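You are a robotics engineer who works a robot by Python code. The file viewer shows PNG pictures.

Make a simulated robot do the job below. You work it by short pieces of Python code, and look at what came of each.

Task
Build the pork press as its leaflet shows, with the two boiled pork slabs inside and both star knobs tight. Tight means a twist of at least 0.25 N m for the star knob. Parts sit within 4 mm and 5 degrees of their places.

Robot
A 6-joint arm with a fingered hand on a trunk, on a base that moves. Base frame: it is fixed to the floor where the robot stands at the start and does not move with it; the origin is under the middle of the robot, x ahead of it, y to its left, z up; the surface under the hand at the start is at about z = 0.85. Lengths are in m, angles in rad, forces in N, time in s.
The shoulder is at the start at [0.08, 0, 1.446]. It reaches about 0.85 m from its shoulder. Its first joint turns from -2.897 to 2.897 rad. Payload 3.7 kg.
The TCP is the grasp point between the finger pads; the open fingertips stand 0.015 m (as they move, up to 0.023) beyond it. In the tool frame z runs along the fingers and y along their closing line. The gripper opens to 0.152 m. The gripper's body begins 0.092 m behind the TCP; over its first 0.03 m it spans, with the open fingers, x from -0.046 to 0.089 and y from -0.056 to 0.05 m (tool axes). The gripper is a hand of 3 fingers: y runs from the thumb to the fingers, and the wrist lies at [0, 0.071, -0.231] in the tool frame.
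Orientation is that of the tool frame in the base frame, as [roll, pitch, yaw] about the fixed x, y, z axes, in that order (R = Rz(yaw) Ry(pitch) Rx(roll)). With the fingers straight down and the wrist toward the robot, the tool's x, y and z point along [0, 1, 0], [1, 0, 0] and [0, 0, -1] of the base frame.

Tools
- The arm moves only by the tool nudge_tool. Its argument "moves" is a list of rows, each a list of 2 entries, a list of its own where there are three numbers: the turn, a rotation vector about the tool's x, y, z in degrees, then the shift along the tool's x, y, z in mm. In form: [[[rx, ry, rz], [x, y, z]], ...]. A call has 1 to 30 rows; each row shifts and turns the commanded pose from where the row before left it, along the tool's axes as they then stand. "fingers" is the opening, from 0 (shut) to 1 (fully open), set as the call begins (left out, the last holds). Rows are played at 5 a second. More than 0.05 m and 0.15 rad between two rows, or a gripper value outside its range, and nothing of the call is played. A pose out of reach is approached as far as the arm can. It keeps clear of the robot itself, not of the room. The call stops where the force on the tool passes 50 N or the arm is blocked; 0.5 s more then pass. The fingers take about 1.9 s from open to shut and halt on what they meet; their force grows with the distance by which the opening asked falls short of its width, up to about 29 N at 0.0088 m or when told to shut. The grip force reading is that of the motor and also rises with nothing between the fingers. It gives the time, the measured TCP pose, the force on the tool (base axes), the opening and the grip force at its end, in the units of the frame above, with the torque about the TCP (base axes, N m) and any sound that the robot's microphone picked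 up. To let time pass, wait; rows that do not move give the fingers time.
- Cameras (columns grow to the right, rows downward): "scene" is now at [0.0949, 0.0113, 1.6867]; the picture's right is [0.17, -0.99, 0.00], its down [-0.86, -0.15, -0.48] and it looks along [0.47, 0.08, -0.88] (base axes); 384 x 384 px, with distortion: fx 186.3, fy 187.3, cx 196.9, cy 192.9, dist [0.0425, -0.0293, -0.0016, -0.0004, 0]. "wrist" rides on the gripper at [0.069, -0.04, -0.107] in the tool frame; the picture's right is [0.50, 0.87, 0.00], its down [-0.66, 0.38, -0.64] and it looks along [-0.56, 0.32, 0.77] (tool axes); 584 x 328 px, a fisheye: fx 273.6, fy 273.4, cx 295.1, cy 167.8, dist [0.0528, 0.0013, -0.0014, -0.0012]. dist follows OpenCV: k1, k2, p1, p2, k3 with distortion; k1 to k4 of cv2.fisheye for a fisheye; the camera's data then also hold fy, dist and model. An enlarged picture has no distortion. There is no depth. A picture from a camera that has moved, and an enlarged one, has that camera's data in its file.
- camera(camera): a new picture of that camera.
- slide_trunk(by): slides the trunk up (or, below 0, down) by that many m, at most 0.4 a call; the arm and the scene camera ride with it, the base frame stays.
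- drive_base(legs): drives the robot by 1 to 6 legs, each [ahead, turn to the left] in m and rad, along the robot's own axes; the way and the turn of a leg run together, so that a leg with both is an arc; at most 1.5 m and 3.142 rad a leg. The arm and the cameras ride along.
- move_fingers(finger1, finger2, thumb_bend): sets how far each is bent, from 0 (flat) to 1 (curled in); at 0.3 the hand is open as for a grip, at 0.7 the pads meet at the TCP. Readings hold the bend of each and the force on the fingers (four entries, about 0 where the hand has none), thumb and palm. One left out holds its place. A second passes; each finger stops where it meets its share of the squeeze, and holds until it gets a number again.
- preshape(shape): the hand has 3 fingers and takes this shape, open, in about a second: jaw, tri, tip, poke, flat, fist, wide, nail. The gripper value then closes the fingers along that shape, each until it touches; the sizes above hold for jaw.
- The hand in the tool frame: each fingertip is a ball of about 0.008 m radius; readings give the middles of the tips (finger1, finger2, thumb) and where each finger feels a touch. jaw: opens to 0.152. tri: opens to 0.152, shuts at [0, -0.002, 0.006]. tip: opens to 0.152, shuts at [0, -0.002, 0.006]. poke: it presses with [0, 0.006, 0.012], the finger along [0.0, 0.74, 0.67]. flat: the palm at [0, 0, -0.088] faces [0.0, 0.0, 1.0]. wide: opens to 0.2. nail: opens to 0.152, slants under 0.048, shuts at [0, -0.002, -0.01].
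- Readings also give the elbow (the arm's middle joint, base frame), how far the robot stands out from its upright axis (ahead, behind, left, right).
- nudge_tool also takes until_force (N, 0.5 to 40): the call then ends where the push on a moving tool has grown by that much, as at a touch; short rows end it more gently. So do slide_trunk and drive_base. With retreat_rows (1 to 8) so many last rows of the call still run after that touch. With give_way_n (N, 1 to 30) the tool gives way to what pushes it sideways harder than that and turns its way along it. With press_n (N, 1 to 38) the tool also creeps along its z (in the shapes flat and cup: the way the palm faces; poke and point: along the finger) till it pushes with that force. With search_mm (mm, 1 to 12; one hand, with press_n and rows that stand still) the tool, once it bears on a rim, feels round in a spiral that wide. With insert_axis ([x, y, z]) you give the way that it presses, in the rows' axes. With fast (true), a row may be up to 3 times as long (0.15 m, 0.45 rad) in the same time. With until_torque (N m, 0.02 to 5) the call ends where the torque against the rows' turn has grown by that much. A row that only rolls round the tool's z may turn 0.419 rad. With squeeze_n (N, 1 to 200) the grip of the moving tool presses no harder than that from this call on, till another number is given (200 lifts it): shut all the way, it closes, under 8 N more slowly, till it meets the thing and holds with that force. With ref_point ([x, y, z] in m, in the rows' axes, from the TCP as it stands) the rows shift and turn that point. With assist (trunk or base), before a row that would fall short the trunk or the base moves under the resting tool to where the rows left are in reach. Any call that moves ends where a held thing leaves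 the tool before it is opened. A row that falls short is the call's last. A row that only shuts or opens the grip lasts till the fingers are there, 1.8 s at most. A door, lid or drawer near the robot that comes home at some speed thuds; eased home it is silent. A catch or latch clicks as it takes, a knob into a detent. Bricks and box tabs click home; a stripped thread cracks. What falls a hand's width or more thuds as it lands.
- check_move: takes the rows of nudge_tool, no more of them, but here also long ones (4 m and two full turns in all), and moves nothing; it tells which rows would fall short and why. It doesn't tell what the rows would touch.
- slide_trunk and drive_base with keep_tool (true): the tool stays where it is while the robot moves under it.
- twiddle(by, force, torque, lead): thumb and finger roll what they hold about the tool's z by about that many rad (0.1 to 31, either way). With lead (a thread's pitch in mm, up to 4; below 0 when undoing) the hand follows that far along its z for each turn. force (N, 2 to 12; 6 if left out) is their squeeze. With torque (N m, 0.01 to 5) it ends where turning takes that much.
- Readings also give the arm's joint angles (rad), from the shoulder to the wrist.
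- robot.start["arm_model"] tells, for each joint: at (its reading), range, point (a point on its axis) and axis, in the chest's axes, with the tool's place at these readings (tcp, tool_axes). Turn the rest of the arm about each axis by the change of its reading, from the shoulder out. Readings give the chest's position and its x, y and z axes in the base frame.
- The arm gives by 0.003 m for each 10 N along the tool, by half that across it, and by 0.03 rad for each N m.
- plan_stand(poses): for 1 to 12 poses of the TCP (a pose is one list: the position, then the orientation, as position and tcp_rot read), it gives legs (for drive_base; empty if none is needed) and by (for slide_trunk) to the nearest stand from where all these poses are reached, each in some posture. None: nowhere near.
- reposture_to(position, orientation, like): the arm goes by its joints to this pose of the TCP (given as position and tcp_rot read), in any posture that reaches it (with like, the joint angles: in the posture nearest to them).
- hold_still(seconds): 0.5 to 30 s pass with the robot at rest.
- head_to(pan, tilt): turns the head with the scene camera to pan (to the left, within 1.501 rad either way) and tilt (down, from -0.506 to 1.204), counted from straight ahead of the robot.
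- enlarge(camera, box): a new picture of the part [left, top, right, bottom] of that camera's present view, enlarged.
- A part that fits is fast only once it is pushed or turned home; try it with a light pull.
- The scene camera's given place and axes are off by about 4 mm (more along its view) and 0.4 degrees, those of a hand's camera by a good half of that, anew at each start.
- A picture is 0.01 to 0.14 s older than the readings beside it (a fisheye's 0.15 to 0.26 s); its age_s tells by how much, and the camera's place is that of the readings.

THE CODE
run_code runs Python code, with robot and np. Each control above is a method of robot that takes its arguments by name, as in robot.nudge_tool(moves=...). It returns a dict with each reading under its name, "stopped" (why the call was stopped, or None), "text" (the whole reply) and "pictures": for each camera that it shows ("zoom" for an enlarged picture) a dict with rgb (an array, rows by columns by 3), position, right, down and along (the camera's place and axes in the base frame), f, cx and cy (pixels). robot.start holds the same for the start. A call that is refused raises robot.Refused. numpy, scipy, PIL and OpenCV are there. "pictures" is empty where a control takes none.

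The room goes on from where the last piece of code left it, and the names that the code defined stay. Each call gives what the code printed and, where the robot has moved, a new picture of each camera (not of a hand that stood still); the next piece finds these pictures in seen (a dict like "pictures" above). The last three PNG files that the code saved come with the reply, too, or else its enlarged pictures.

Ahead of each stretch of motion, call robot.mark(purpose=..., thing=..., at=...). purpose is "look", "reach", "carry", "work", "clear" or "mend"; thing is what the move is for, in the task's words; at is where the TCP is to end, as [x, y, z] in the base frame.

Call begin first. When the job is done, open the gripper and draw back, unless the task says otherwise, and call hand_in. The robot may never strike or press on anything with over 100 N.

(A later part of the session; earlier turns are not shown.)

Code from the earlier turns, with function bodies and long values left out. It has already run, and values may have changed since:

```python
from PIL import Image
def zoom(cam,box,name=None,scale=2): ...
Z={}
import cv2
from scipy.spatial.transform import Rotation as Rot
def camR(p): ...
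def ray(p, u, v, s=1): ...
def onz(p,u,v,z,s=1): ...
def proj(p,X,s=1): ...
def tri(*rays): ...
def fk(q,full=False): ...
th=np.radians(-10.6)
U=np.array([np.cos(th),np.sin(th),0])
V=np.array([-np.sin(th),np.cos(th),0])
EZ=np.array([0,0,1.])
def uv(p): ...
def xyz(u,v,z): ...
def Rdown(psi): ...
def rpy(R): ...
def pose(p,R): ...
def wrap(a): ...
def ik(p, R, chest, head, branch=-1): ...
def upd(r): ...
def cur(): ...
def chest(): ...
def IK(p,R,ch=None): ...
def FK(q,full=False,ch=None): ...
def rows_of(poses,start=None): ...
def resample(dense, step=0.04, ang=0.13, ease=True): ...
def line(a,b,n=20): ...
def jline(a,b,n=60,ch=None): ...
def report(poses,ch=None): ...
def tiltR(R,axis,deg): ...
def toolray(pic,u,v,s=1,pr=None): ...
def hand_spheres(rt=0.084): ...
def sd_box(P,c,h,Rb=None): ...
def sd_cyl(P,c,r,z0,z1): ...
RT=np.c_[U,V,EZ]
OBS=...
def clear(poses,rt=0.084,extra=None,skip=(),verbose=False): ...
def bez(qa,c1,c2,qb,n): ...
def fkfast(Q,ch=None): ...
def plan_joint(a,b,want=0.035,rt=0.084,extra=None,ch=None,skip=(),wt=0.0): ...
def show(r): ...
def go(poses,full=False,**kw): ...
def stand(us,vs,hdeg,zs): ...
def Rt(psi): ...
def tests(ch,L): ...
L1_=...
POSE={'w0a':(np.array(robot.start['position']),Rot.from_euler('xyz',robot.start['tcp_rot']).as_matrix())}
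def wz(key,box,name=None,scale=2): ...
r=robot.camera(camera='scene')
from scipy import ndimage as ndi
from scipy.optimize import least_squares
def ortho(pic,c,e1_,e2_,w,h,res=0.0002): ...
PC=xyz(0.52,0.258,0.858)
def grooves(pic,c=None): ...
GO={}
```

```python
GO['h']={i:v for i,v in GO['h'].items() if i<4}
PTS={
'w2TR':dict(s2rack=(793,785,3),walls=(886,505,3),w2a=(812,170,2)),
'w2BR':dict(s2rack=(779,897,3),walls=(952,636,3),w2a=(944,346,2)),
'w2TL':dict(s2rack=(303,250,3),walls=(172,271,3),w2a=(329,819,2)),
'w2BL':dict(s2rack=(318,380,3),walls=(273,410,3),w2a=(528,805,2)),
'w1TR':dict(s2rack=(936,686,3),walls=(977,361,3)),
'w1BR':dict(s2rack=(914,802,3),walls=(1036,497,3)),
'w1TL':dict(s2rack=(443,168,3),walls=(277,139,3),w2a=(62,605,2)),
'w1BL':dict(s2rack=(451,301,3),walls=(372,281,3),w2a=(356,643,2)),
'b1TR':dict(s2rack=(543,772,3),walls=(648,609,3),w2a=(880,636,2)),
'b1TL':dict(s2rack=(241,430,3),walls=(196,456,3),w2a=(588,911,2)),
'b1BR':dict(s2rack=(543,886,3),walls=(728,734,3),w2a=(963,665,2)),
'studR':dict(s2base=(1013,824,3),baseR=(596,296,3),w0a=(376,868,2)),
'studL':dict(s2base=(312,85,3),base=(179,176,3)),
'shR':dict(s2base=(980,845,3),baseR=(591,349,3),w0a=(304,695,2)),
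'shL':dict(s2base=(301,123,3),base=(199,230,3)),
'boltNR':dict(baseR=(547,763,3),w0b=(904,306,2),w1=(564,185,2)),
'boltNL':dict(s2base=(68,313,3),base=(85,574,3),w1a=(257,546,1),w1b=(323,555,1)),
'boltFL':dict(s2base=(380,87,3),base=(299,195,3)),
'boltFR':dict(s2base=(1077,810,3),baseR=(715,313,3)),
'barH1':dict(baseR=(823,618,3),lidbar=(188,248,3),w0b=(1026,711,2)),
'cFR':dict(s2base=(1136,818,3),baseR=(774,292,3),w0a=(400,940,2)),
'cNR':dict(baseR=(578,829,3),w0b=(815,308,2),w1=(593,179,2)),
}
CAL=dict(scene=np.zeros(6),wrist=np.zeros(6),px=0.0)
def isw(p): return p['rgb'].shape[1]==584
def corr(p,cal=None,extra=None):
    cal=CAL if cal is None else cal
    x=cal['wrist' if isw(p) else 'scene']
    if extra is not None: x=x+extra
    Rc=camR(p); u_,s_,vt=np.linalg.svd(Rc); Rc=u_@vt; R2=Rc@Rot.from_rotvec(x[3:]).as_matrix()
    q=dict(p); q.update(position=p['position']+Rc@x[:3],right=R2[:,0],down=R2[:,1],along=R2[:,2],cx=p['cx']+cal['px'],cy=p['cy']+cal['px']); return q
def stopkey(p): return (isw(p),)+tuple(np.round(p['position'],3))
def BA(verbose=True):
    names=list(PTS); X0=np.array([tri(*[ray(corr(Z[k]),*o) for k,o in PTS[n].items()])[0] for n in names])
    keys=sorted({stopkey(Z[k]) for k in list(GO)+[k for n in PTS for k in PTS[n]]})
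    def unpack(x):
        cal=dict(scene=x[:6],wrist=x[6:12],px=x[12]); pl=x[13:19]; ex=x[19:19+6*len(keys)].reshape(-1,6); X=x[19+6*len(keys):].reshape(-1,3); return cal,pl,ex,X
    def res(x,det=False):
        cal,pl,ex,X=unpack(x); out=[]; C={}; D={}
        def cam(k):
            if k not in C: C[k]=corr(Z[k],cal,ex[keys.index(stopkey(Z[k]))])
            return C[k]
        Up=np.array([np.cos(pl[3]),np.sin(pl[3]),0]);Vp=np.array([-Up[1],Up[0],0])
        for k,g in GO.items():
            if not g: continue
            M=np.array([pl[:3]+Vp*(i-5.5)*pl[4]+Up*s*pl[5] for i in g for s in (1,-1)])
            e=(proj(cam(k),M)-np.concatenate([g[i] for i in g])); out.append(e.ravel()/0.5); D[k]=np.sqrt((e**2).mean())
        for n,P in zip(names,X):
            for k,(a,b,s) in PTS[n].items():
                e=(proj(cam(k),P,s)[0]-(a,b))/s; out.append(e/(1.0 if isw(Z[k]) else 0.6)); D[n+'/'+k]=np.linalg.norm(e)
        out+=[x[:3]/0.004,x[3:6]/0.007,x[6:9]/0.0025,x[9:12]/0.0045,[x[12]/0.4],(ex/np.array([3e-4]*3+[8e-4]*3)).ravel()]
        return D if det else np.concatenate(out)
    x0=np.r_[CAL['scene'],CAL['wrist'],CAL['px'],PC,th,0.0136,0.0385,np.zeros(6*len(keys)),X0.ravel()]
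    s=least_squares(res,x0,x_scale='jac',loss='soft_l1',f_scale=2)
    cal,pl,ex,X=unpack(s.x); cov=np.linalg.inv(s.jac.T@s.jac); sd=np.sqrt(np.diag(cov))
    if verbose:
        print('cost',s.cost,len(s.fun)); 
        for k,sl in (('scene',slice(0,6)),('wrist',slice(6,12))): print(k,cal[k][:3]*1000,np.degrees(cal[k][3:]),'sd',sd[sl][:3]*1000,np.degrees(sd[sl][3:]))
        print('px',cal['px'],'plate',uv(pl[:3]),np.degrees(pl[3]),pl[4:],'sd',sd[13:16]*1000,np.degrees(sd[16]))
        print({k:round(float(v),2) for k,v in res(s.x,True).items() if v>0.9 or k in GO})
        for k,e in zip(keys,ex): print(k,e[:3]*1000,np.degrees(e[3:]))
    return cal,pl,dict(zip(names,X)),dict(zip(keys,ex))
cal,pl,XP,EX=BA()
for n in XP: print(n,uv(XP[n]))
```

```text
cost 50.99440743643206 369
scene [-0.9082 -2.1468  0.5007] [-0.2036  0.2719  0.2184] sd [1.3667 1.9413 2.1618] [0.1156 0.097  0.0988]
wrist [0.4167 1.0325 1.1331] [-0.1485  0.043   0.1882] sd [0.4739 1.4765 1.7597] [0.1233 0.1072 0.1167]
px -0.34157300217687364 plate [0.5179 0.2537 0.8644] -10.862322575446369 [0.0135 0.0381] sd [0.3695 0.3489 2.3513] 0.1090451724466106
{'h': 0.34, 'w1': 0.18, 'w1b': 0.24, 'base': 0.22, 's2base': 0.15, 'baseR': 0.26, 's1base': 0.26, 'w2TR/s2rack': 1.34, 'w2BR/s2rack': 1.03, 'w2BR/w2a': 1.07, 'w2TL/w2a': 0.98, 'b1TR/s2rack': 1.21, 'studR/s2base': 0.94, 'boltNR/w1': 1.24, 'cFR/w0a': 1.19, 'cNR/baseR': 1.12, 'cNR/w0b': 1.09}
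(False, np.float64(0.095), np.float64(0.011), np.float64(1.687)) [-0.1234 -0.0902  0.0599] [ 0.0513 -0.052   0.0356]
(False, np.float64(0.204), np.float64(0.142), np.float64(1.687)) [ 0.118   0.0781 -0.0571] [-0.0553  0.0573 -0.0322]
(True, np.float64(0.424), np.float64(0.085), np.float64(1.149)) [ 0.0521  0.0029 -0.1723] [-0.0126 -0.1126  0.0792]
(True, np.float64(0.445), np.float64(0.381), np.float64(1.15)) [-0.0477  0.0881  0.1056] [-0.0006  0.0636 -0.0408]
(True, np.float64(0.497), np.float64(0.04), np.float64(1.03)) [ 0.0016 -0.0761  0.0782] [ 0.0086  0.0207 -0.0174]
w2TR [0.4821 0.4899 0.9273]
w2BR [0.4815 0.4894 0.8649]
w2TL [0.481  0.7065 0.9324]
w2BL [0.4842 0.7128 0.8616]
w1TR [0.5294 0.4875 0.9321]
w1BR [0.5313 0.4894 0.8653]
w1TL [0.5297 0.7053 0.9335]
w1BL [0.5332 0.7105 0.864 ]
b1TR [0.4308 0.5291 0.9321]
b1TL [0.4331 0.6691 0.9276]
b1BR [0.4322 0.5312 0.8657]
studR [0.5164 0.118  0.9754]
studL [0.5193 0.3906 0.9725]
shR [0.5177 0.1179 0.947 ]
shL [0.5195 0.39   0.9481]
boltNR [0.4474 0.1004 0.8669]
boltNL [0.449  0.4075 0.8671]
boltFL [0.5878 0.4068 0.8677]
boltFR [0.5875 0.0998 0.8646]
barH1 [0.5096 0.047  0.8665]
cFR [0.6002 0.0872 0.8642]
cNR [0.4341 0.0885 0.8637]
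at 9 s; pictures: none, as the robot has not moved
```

```python
CAL=cal
ch=chest(); print(uv(ch[0]+0.08*np.array([np.cos(ch[1]),np.sin(ch[1]),0])))
L1_=dict(w1=(.530,.599,(.91,1.0),180),w2=(.481,.599,(.91,1.0),180),far=(.561,.254,(.91,1.0),180),near=(.467,.254,(.91,1.0),180))
for dz in (0,-0.03,-0.05,-0.07):
    print(dz); tests((ch[0]+[0,0,dz],ch[1]),L1_)
def view(im,name,s=1):
    im=Image.fromarray(im); im=im.resize((im.width*s,im.height*s),Image.LANCZOS); im.save(name)
PC=pl[:3].copy(); thp=pl[3]; Up=np.array([np.cos(thp),np.sin(thp),0]);Vp=np.array([-Up[1],Up[0],0])
def P_(a,b,z=0): return PC+Up*a+Vp*b+EZ*z
def loc(X): return np.array([(X-PC)@Up,(X-PC)@Vp,X[2]-PC[2]])*1000
w=corr(Z['w0a'])
for n,q in dict(nearcheek_bot_open=(601,449),nearcheek_bot_end=(521,533),stop_bot=(481,566)).items(): print(n,loc(onz(w,*q,PC[2],2)))
for h in (0.016,0.018,0.02):
  print(h)
  for n,q in dict(nc_top_outer_open=(651,478),nc_top_in_open=(662,489),nc_cham=(665,499),nc_top_outer_end=(562,562),nc_top_in_end=(568,573),fc_in_end=(622,643),fc_out_end=(635,659),fc_in_open=(708,556),stop_in=(540,569),stop_topin=(533,587),stop_out=(519,602),stop_far_out=(596,692),stop_far_in=(613,679)).items(): print('  ',n,loc(onz(w,*q,PC[2]+h,2)))
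```

```text
[0.1725 0.1601 1.4457]
0
w1     m0.28 dr0.000 q5 -0.94 q6 -1.79 | m0.66 dr0.040 q5 -1.35 q6 -2.13
w2     m0.75 dr0.022 q5 -1.17 q6 -1.90 | m0.54 dr0.064 q5 -1.47 q6 -2.12
far    m0.17 dr0.157 q5 -1.15 q6 -2.84 | m0.10 dr0.212 q5 -1.48 q6 -2.90
near   m0.27 dr0.217 q5 -1.20 q6 -2.73 | m0.18 dr0.283 q5 -1.55 q6 -2.83
-0.03
w1     m0.65 dr0.015 q5 -1.13 q6 -1.97 | m0.57 dr0.051 q5 -1.43 q6 -2.19
w2     m0.72 dr0.037 q5 -1.29 q6 -1.98 | m0.46 dr0.075 q5 -1.55 q6 -2.17
far    m0.14 dr0.176 q5 -1.26 q6 -2.86 | m0.08 dr0.228 q5 -1.59 q6 -2.92
near   m0.24 dr0.240 q5 -1.31 q6 -2.76 | m0.14 dr0.302 q5 -1.68 q6 -2.86
-0.05
w1     m0.77 dr0.024 q5 -1.21 q6 -2.04 | m0.52 dr0.057 q5 -1.49 q6 -2.22
w2     m0.66 dr0.046 q5 -1.35 q6 -2.03 | m0.41 dr0.081 q5 -1.60 q6 -2.21
far    m0.13 dr0.189 q5 -1.33 q6 -2.87 | m0.07 dr0.237 q5 -1.66 q6 -2.94
near   m0.22 dr0.255 q5 -1.39 q6 -2.78 | m0.12 dr0.314 q5 -1.76 q6 -2.88
-0.07
w1     m0.72 dr0.032 q5 -1.28 q6 -2.09 | m0.47 dr0.063 q5 -1.54 q6 -2.26
w2     m0.60 dr0.055 q5 -1.41 q6 -2.08 | m0.36 dr0.087 q5 -1.65 q6 -2.24
far    m0.11 dr0.201 q5 -1.41 q6 -2.89 | m0.05 dr0.245 q5 -1.73 q6 -2.95
near   m0.20 dr0.269 q5 -1.47 q6 -2.80 | m0.10 dr0.324 q5 -1.85 q6 -2.90
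nearcheek_bot_open [ 40.0903 -98.5932   0.    ]
nearcheek_bot_end [  40.892  -111.8004    0.    ]
stop_bot [  40.2827 -118.1452    0.    ]
0.016
   nc_top_outer_open [ 40.464  -98.7111  16.    ]
   nc_top_in_open [ 42.6529 -98.4562  16.    ]
   nc_cham [ 43.9936 -98.8009  16.    ]
   nc_top_outer_end [  40.6654 -111.5001   16.    ]
   nc_top_in_end [  42.4595 -111.7442   16.    ]
   fc_in_end [  56.0749 -111.9531   16.    ]
   fc_out_end [  59.4168 -111.9437   16.    ]
   fc_in_open [ 54.4922 -98.6284  16.    ]
   stop_in [  39.2274 -113.8739   16.    ]
   stop_topin [  40.4758 -115.7613   16.    ]
   stop_out [  40.7052 -118.0791   16.    ]
   stop_far_out [  59.4489 -118.0052   16.    ]
   stop_far_in [  59.6104 -115.4386   16.    ]
0.018
   nc_top_outer_open [ 39.4578 -99.0507  18.    ]
   nc_top_in_open [ 41.6175 -98.7992  18.    ]
   nc_cham [ 42.9403 -99.1393  18.    ]
   nc_top_outer_end [  39.6565 -111.6689   18.    ]
   nc_top_in_end [  41.4267 -111.9098   18.    ]
   fc_in_end [  54.8603 -112.1158   18.    ]
   fc_out_end [  58.1575 -112.1066   18.    ]
   fc_in_open [ 53.2986 -98.9691  18.    ]
   stop_in [  38.2377 -114.0111   18.    ]
   stop_topin [  39.4694 -115.8732   18.    ]
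   stop_out [  39.6958 -118.1601   18.    ]
   stop_far_out [  58.1892 -118.0872   18.    ]
   stop_far_in [  58.3486 -115.5548   18.    ]
0.02
   nc_top_outer_open [ 38.4516 -99.3903  20.    ]
   nc_top_in_open [ 40.5821 -99.1422  20.    ]
   nc_cham [ 41.8869 -99.4777  20.    ]
   nc_top_outer_end [  38.6476 -111.8378   20.    ]
   nc_top_in_end [  40.3938 -112.0753   20.    ]
   fc_in_end [  53.6456 -112.2786   20.    ]
   fc_out_end [  56.8983 -112.2695   20.    ]
   fc_in_open [ 52.1051 -99.3098  20.    ]
   stop_in [  37.248  -114.1482   20.    ]
   stop_topin [  38.463  -115.9851   20.    ]
   stop_out [  38.6864 -118.2411   20.    ]
   stop_far_out [  56.9295 -118.1691   20.    ]
   stop_far_in [  57.0867 -115.6711   20.    ]
at 9 s; pictures: none, as the robot has not moved
```

```python
OBS['postR']=lambda P:np.minimum(sd_cyl(P,P_(0,-0.136),0.012,0.85,0.948),sd_cyl(P,P_(0,-0.136),0.006,0.85,0.975))
OBS['postL']=lambda P:np.minimum(sd_cyl(P,P_(0,0.136),0.012,0.85,0.948),sd_cyl(P,P_(0,0.136),0.006,0.85,0.975))
OBS['rack']=lambda P:sd_box(P,xyz(0.459,0.60,0.89),np.array([0.08,0.112,0.041]),RT)
OBS['table']=lambda P:sd_box(P,xyz(0.577,0.254,0.835),np.array([0.29,0.515,0.02]),RT)
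def spline(wps,n=25):
    # smooth path through corner-cut waypoints (pose list), quadratic blends
    out=[]; m=len(wps)
    if m==2: return line(*wps)
    def mix(a,b,t): return (a[0]+(b[0]-a[0])*t,a[1]@Rot.from_rotvec(Rot.from_matrix(a[1].T@b[1]).as_rotvec()*t).as_matrix())
    prev=wps[0]; out=[prev]
    for i in range(1,m-1):
        a,b,c_=wps[i-1],wps[i],wps[i+1]
        la=max(np.linalg.norm(b[0]-a[0]),1e-6); lc=max(np.linalg.norm(c_[0]-b[0]),1e-6); rr=min(BL[0],la/2,lc/2)
        s=mix(b,a,rr/la); e=mix(b,c_,rr/lc)
        out+=line(prev,s,n)[1:]
        out+=[mix(mix(s,b,t),mix(b,e,t),t) for t in np.linspace(0,1,n)[1:]]
        prev=e
    return out+line(prev,wps[-1],n)[1:]
BL=[0.04]
def feas(poses,ch=None):
    o=[IK(p,R,ch) for p,R in poses]; return round(min(x[1] for x in o),3),round(min(x[2] for x in o),4)
tgt=(xyz(0.530,0.599,0.975),Rdown(180-10.8))
robot.mark(purpose='reach',thing='long wall',at=list(map(float,xyz(0.530,0.599,0.92))))
r=upd(robot.slide_trunk(by=-0.03)); show(r)
a=cur()
d=spline([a,(tgt[0]+[0,0,0.03],tgt[1]),tgt]); print(clear(d,0.05),feas(d))
path=resample(d,step=0.03)
r=go(path,fingers=0.21); print(r['fingertips'],r['bend'])
wz('w3',[0,0,584,328],'a.png',2); wz('w3a',[150,0,440,200],'b.png',2)
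```

```text
stopped None | t 9.7 | uvz [0.2964 0.4946 1.0118] rot [179.79   0.   -68.41] F [-0.2, -0.4, -0.1] T [-0.01, 0.02, 0.02] gap 0.1518 grip 0.0 ff [0.1, 0.0, 0.0, 0.0, 0.0, 0.0]
{'table': (0.0951, 74), 'leaflet': (0.3166, 74), 'postR': (0.3642, 5), 'postL': (0.1356, 19), 'rack': (0.0191, 74), 'pork': (0.0496, 74), 'clips': (0.1656, 13)} (np.float64(0.228), np.float64(0.0431))
stopped None | t 12.4 | uvz [0.5306 0.6001 0.9745] rot [ 179.97    0.17 -100.9 ] F [0.3, -0.3, 0.5] T [-0.01, -0.01, 0.0] gap 0.033 grip 0.1 ff [0.1, 0.0, 0.1, 0.0, 0.0, 0.0]
    ["joints allow a turn about the tool's z of: [0.698, -0.698]"]
[[0.0202, 0.0122, 0.0056], [-0.0206, 0.0121, 0.0061], [-0.0006, -0.0265, 0.0057]] [0.62, 0.62, 0.61]
at 12 s; pictures: scene, wrist, a.png, b.png
```

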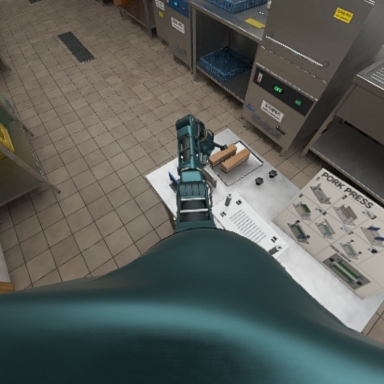

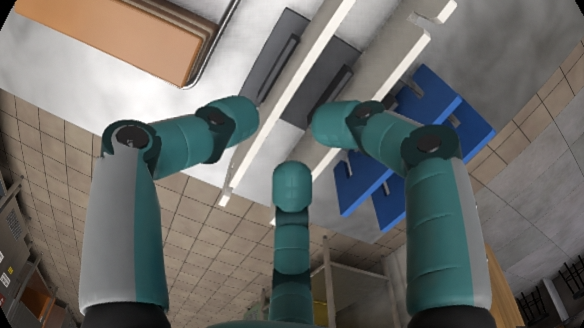

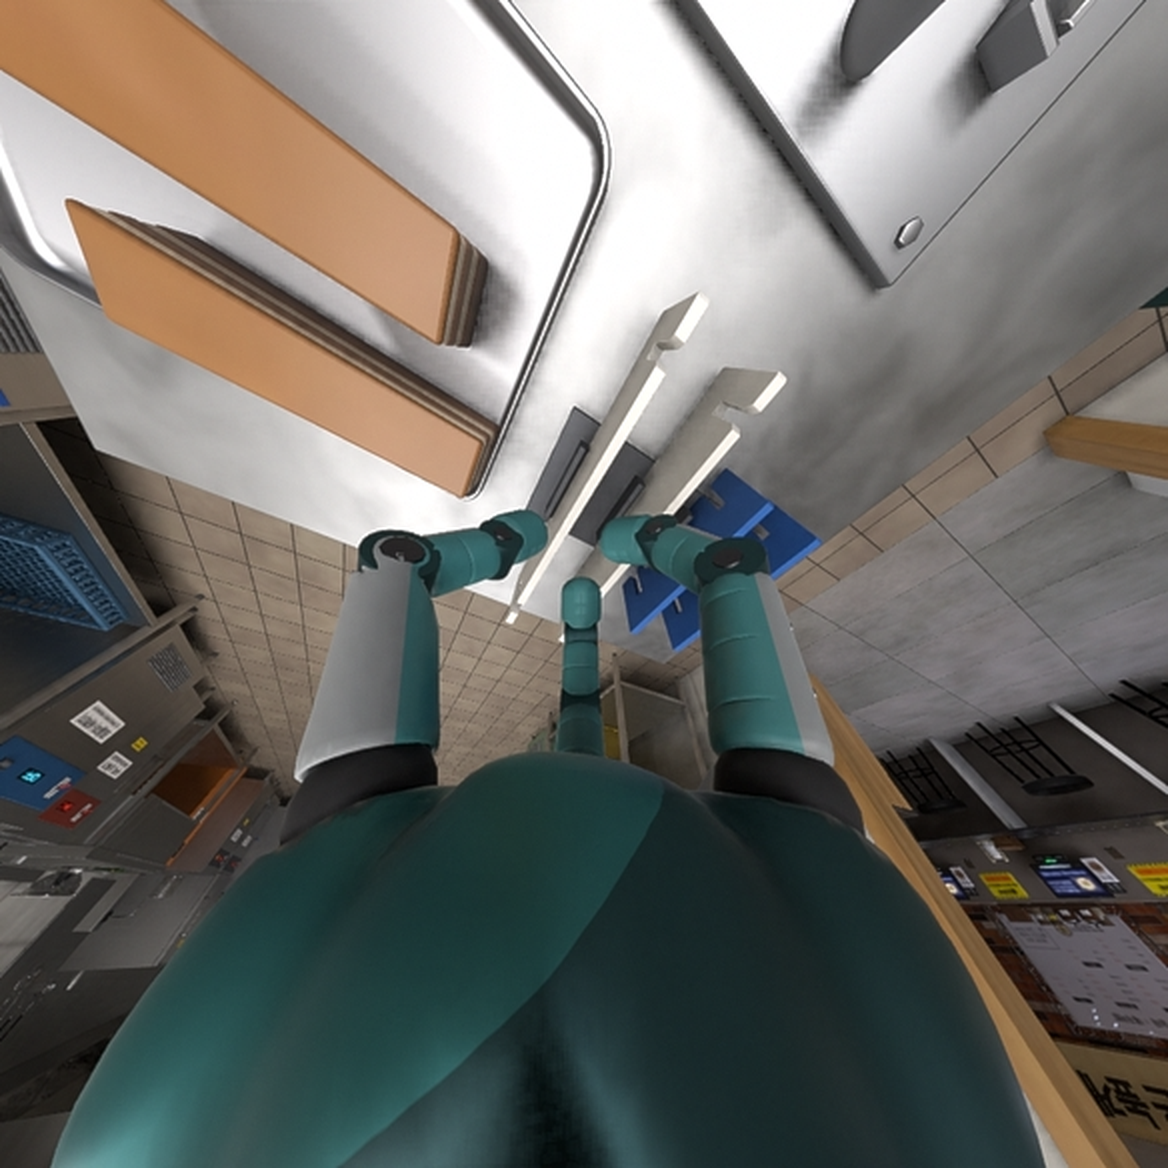

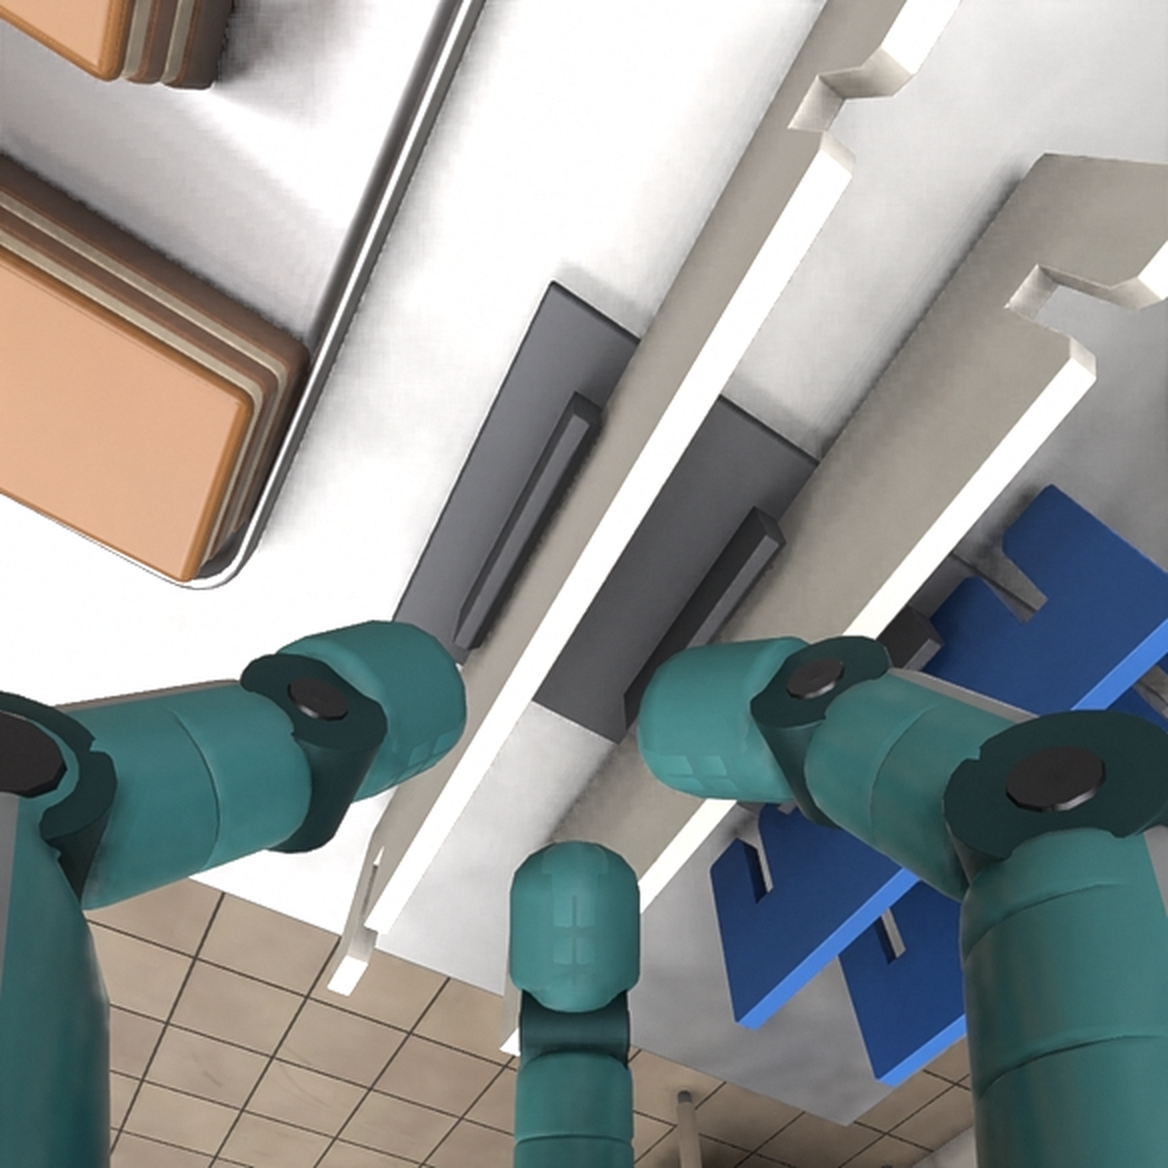

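```python
wz('w3b',[300,0,480,40],'a.png',2)
for n,uv_,xx in [('dip',(317,700),0.007),('pip',(15,748),0.009)]:
    o,d=toolray(corr(Z['w3a']),*uv_,2); print(n,o+d*(xx-o[0])/d[0])
PTS['w1TL']['w3a']=(349,995,2)
PTS['w1TLf']=dict(w3a=(327,988,2),w2a=(23,573,2),s2rack=(461,158,3))
PTS['w1MLf']=dict(w3a=(365,921,2),w2a=(53,498,2))
PTS['w1MLn']=dict(w3a=(385,932,2),w2a=(92,532,2))
PTS['w1MRf']=dict(w3a=(820,147,2),s2rack=(886,604,3))
PTS['w1MRn']=dict(w3a=(851,175,2),s2rack=(871,615,3))
PTS['w2MRf']=dict(w3a=(1071,358,2),w2a=(700,236,2),s2rack=(740,703,3))
PTS['w2MRn']=dict(w3a=(1096,380,2),w2a=(729,281,2),s2rack=(725,714,3))
PTS['w1TR']['w3']=(708,302,2); PTS['w2TR']['w3']=(787,379,2)
PTS['b1TL']['w3a']=(754,1029,2)
PTS['boltNL']['w3']=(909,232,2)
cal,pl,XP,EX=BA()
for n in XP: print(n,uv(XP[n]))
```

```text
dip [ 0.007  -0.0394 -0.0147]
pip [ 0.009  -0.0596 -0.0435]
cost 76.95811961281278 419
scene [-0.7826 -1.634  -1.9177] [-0.1618  0.2308  0.2046] sd [1.2745 1.9018 2.1234] [0.1091 0.0863 0.0951]
wrist [0.284  0.61   1.7256] [-0.1854  0.1659  0.1474] sd [0.4185 1.4918 1.7758] [0.1088 0.1017 0.0931]
px -0.3479077458456244 plate [0.5184 0.2543 0.8628] -10.82905315234338 [0.0136 0.0383] sd [0.3401 0.2774 2.376 ] 0.09786443236720983
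{'h': 0.36, 'w1': 0.19, 'w1b': 0.24, 'base': 0.21, 's2base': 0.16, 'baseR': 0.27, 's1base': 0.26, 'w2TR/s2rack': 1.42, 'w2BR/s2rack': 1.19, 'w2BR/w2a': 1.28, 'w1TL/w2a': 1.0, 'b1TR/s2rack': 1.41, 'boltNR/w1': 1.16, 'boltNL/w1a': 0.99, 'cFR/w0a': 1.45, 'cNR/baseR': 1.01, 'w1MLf/w3a': 1.18, 'w1MLf/w2a': 1.06, 'w2MRf/w2a': 1.7, 'w2MRn/w3a': 1.35, 'w2MRn/w2a': 2.42}
(False, np.float64(0.095), np.float64(0.011), np.float64(1.687)) [-0.0736 -0.0552  0.113 ] [ 0.0233 -0.0256  0.0164]
(False, np.float64(0.204), np.float64(0.142), np.float64(1.687)) [ 0.0691  0.0461 -0.1241] [-0.0256  0.0289 -0.0137]
(True, np.float64(0.424), np.float64(0.085), np.float64(1.149)) [ 0.0469 -0.0149 -0.3308] [ 0.0049 -0.2077  0.0897]
(True, np.float64(0.445), np.float64(0.381), np.float64(1.15)) [-1.394   0.1707  0.565 ] [-0.0263  0.042  -0.0579]
(True, np.float64(0.497), np.float64(0.04), np.float64(1.03)) [ 0.1168 -0.0427  0.2505] [0.0028 0.0114 0.0002]
(True, np.float64(0.658), np.float64(0.416), np.float64(1.082)) [ 0.5221 -0.0994 -0.3939] [ 0.0122  0.0436 -0.011 ]
w2TR [0.4828 0.4919 0.9249]
w2BR [0.4819 0.4912 0.8626]
w2TL [0.4824 0.7116 0.9281]
w2BL [0.4855 0.7179 0.8568]
w1TR [0.533  0.4922 0.9248]
w1BR [0.5323 0.4916 0.8625]
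w1TL [0.5335 0.713  0.9264]
w1BL [0.5358 0.7168 0.8576]
b1TR [0.4308 0.5309 0.9305]
b1TL [0.4334 0.6727 0.9249]
b1BR [0.4323 0.5331 0.8637]
studR [0.5167 0.1178 0.9745]
studL [0.5196 0.3917 0.9714]
shR [0.518  0.1177 0.946 ]
shL [0.52   0.3912 0.9468]
boltNR [0.4476 0.1002 0.8653]
boltNL [0.4495 0.4094 0.8642]
boltFL [0.5888 0.4083 0.8655]
boltFR [0.5882 0.0997 0.8632]
barH1 [0.5102 0.0467 0.865 ]
cFR [0.6009 0.0871 0.863 ]
cNR [0.4343 0.0882 0.862 ]
w1TLf [0.5395 0.7128 0.9266]
w1MLf [0.5396 0.6868 0.9261]
w1MLn [0.5341 0.6877 0.9258]
w1MRf [0.5388 0.5185 0.9262]
w1MRn [0.5331 0.5186 0.926 ]
w2MRf [0.4886 0.5187 0.9252]
w2MRn [0.4828 0.5187 0.9252]
at 12 s; pictures: a.png
```

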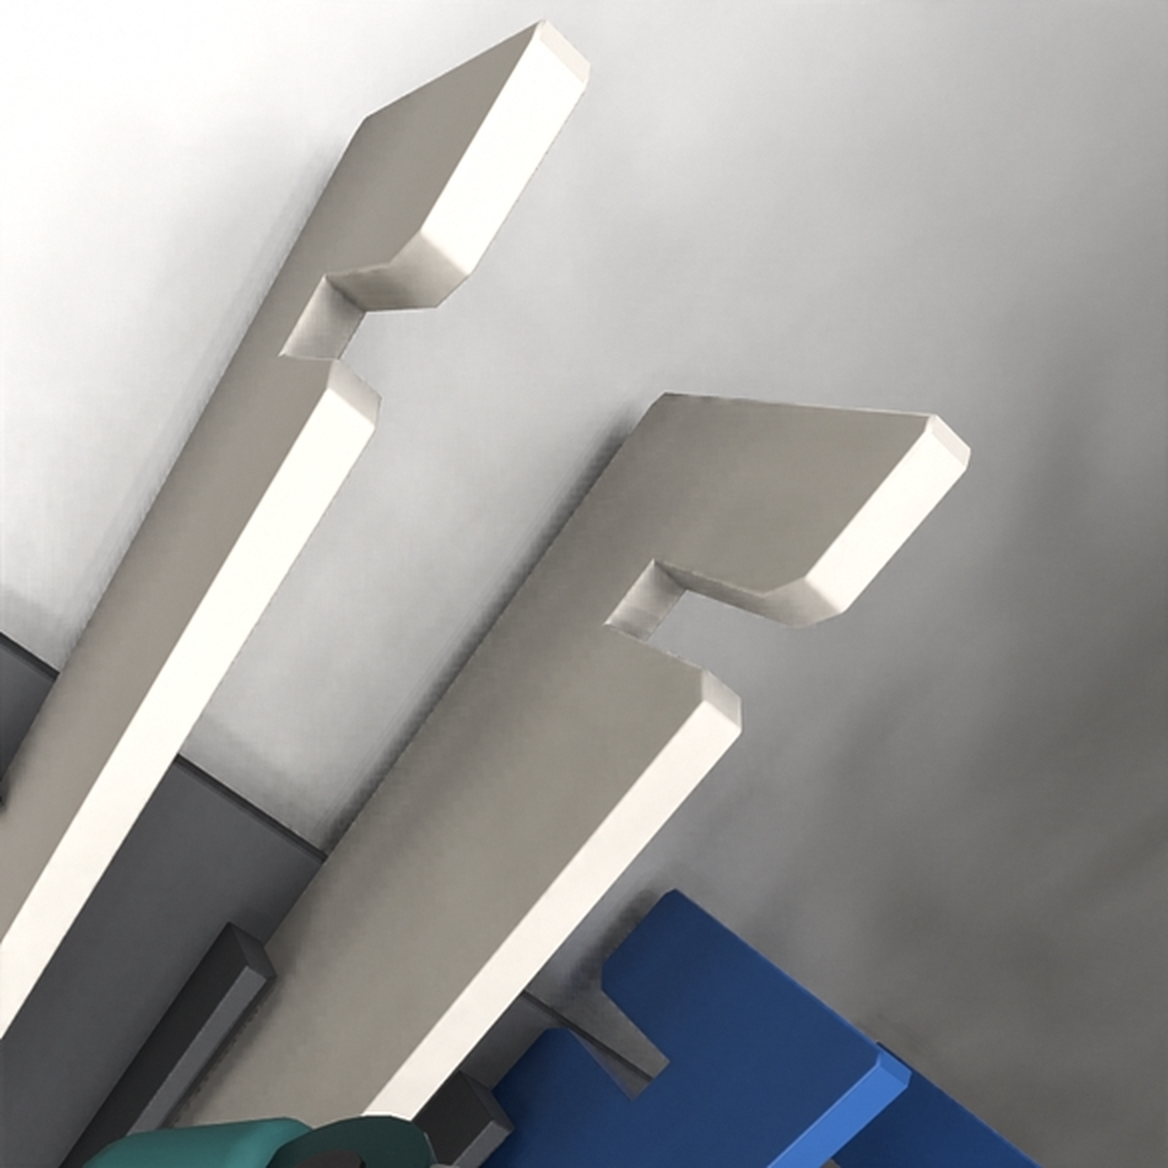

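```python
CAL=cal
PC=pl[:3].copy(); thp=pl[3]; Up=np.array([np.cos(thp),np.sin(thp),0]);Vp=np.array([-Up[1],Up[0],0])
def hand_spheres(rt=0.084):
    S=[]; k=np.clip((rt-0.025)/0.059,-0.3,1.4)
    A=np.array([(0.025,0.006),(0.039,-0.015),(0.050,-0.029),(0.060,-0.0435),(0.052,-0.068),(0.042,-0.09)])
    B_=np.array([(0.084,0.006),(0.087,-0.016),(0.080,-0.034),(0.074,-0.052),(0.060,-0.072),(0.045,-0.09)])
    for a in (30,150,270):
        for (r,z),rad in zip(A+(B_-A)*k,(0.010,0.011,0.011,0.012,0.012,0.013)): S.append([r*np.cos(np.radians(a)),r*np.sin(np.radians(a)),z,rad])
    S+=[[0,0,-0.135,0.052],[0.069,-0.04,-0.118,0.027],[0,0.025,-0.175,0.06],[0,0.071,-0.231,0.07]]
    return np.array(S)
STILL=[[0,0,0],[0,0,0]]
g=(xyz(0.5326,0.6028,0.915),Rdown(180-10.75))
a=cur()
d=spline([a,(g[0]+[0,0,0.04],g[1]),g]); print(feas(d))
r=go(resample(d,step=0.015))
r=go([STILL],fingers=0.0); print(r['fingertips'],r['bend'])
wz('w4',[0,0,584,328],'a.png',2); wz('w4a',[150,0,440,200],'b.png',2)
```

```text
(np.float64(0.635), np.float64(0.014))
stopped None | t 13.9 | uvz [0.5331 0.603  0.9165] rot [-179.91    0.   -100.67] F [-0.1, 0.7, 0.0] T [0.02, -0.01, 0.02] gap 0.0329 grip 0.0 ff [0.0, 0.0, 0.1, 0.0, 0.0, 0.0]
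    ["joints allow a turn about the tool's z of: [0.175, -0.698]"]
stopped None | t 15.4 | uvz [0.5333 0.6029 0.9166] rot [-179.85    0.11 -100.67] F [0.2, 0.1, 0.0] T [-0.01, -0.01, 0.06] gap 0.006 grip 28.5 ff [8.6, 7.5, 0.0, 0.1, 11.2, 0.0]
    ['mean force: [-0.21, -0.22, -0.06]', 'touch: [[0.0046, -0.0004, 0.0061], [-0.0039, -0.0002, 0.0049], [0.0002, -0.0084, 0.0067]]', "joints allow a turn about the tool's z of: [0.175, -0.698]"]
[[0.0067, 0.0044, 0.0058], [-0.0078, 0.0037, 0.005], [-0.0001, -0.0136, 0.006]] [0.7, 0.71, 0.67]
at 15 s; pictures: scene, wrist, a.png, b.png
```

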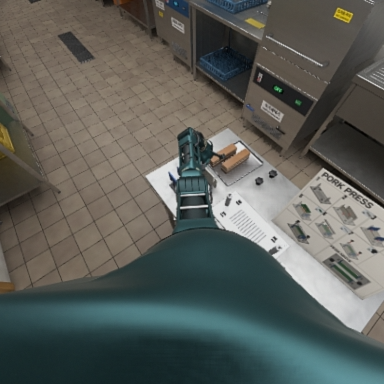

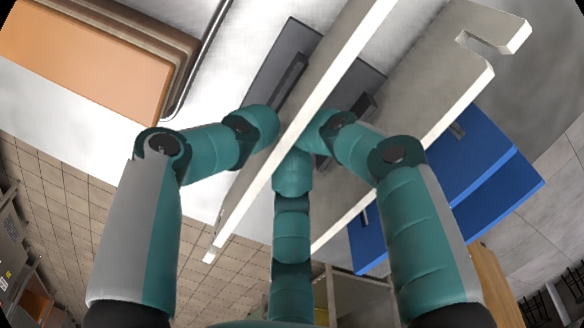

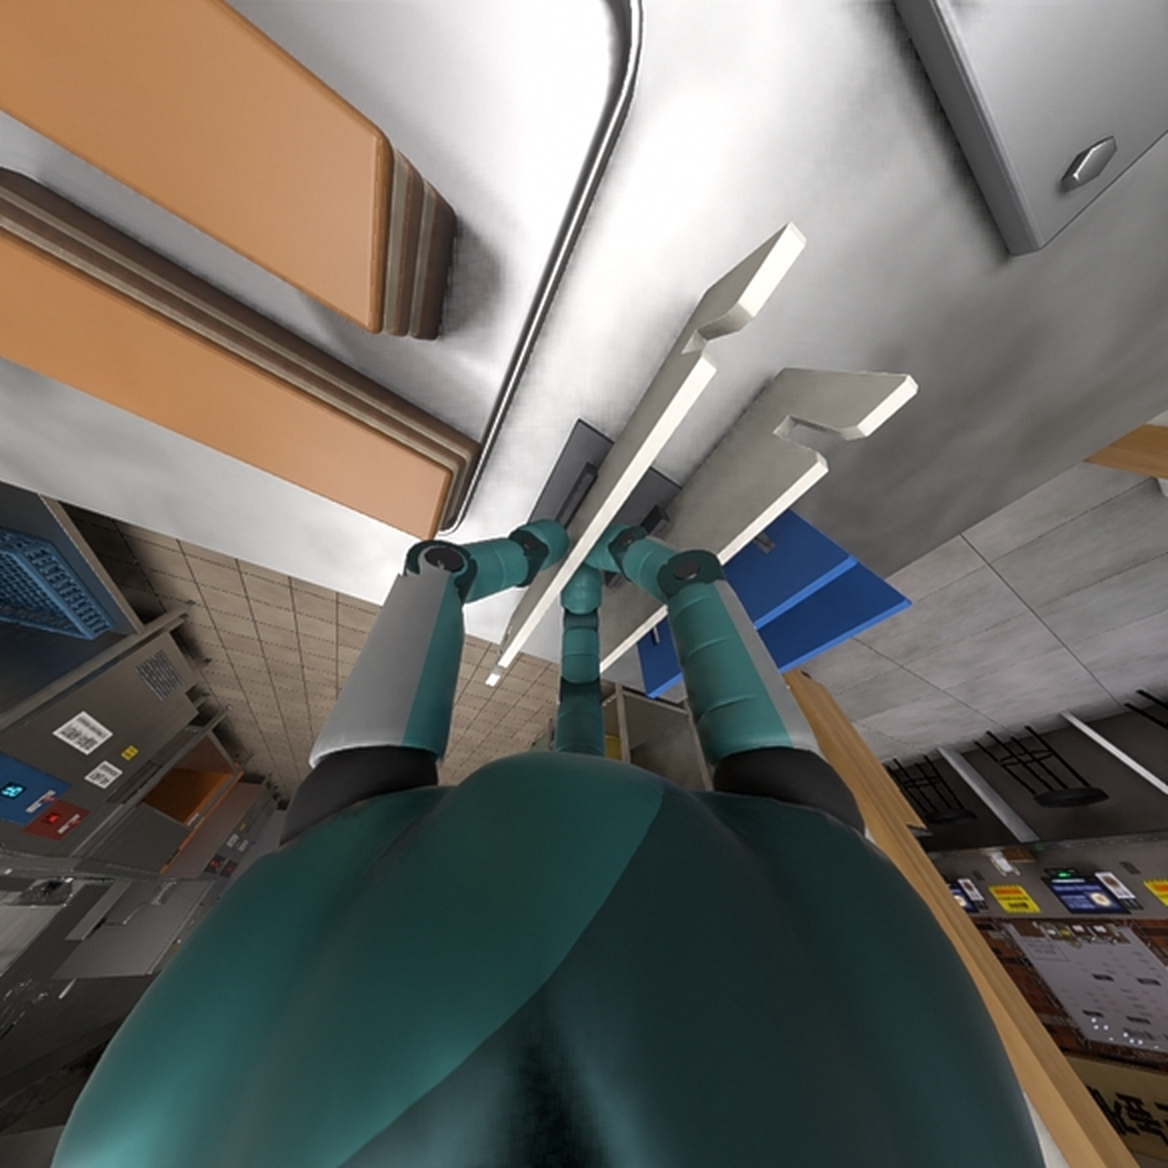

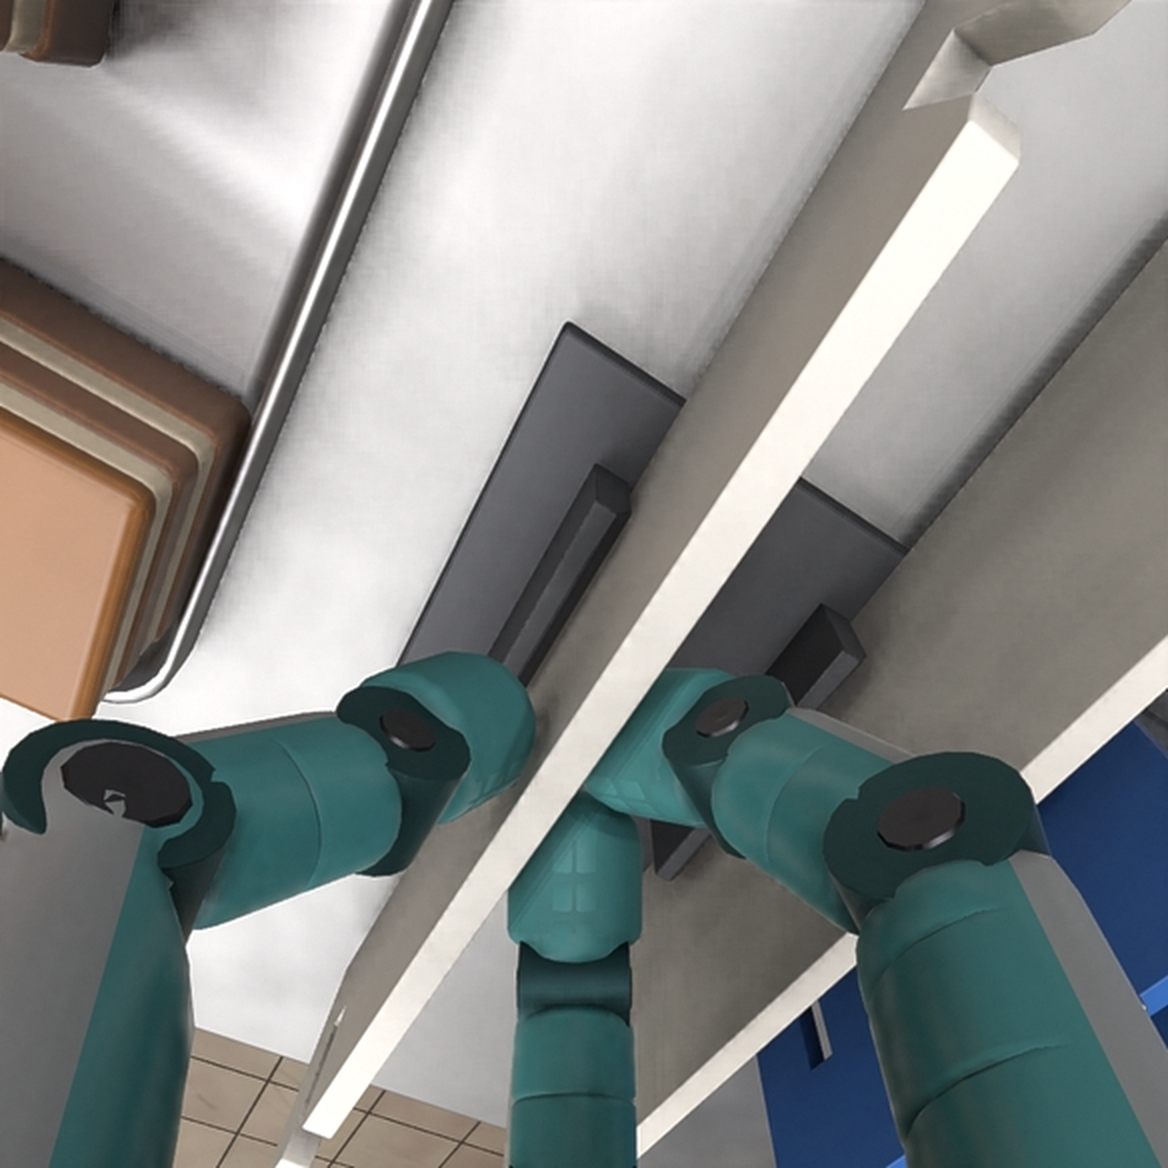

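```python
wz('w4b',[320,0,520,60]); wz('w4c',[0,0,240,160])
def wall_spheres(L=0.222,top=-0.0095,H=0.064,y=-0.0035,x0=0):
    return np.array([[x0+x,y,z,0.004] for x in np.linspace(-L/2,L/2,15) for z in (top,top+H/2,top+H-0.003)])
a=cur(); Rw=Rdown(180+np.degrees(thp))
hv=(P_(0.049-0.0035,0,0.0545+0.030),Rw)
BL[0]=0.03
d=spline([a,(a[0]+[0,0,0.055],a[1]),(xyz(0.565,0.56,1.003),Rw),(P_(0.0455,0.02,0.14),Rw),hv])
print(clear(d,0.012,wall_spheres(),skip=('rack',)),feas(d))
path=resample(d[:40],step=0.015,ease=False)+resample(d[39:],step=0.035)
robot.mark(purpose='carry',thing='long wall',at=list(map(float,P_(0.0455,0,0.0545))))
r=go(path); print(r['fingertips'])
wz('w5',[0,0,584,328],'a.png',2); wz('w5a',[150,120,330,300],'b.png',2); wz('w5b',[320,0,520,20],'c.png',2)
```

```text
{'table': (0.0059, 0), 'leaflet': (0.0655, 172), 'postR': (0.039, 172), 'postL': (0.0301, 112), 'pork': (0.0359, 0), 'clips': (0.0108, 172)} (np.float64(0.116), np.float64(0.0152))
stopped None | t 19.2 | uvz [0.5643 0.2513 0.9486] rot [ 179.62   -0.29 -100.73] F [0.1, 0.5, -0.8] T [-0.01, -0.06, 0.04] gap 0.0064 grip 28.6 ff [0.0, 0.0, 0.0, 0.1, 30.0, 0.0]
    ['touch: [-, -, [-0.0005, -0.0084, 0.0063]]', "joints allow a turn about the tool's z of: [1.222, 0.0]"]
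[[0.005, 0.0032, 0.0054], [-0.005, 0.0031, 0.0041], [-0.0001, -0.0126, 0.0069]]
at 19 s; pictures: scene, wrist, a.png, b.png, c.png
```

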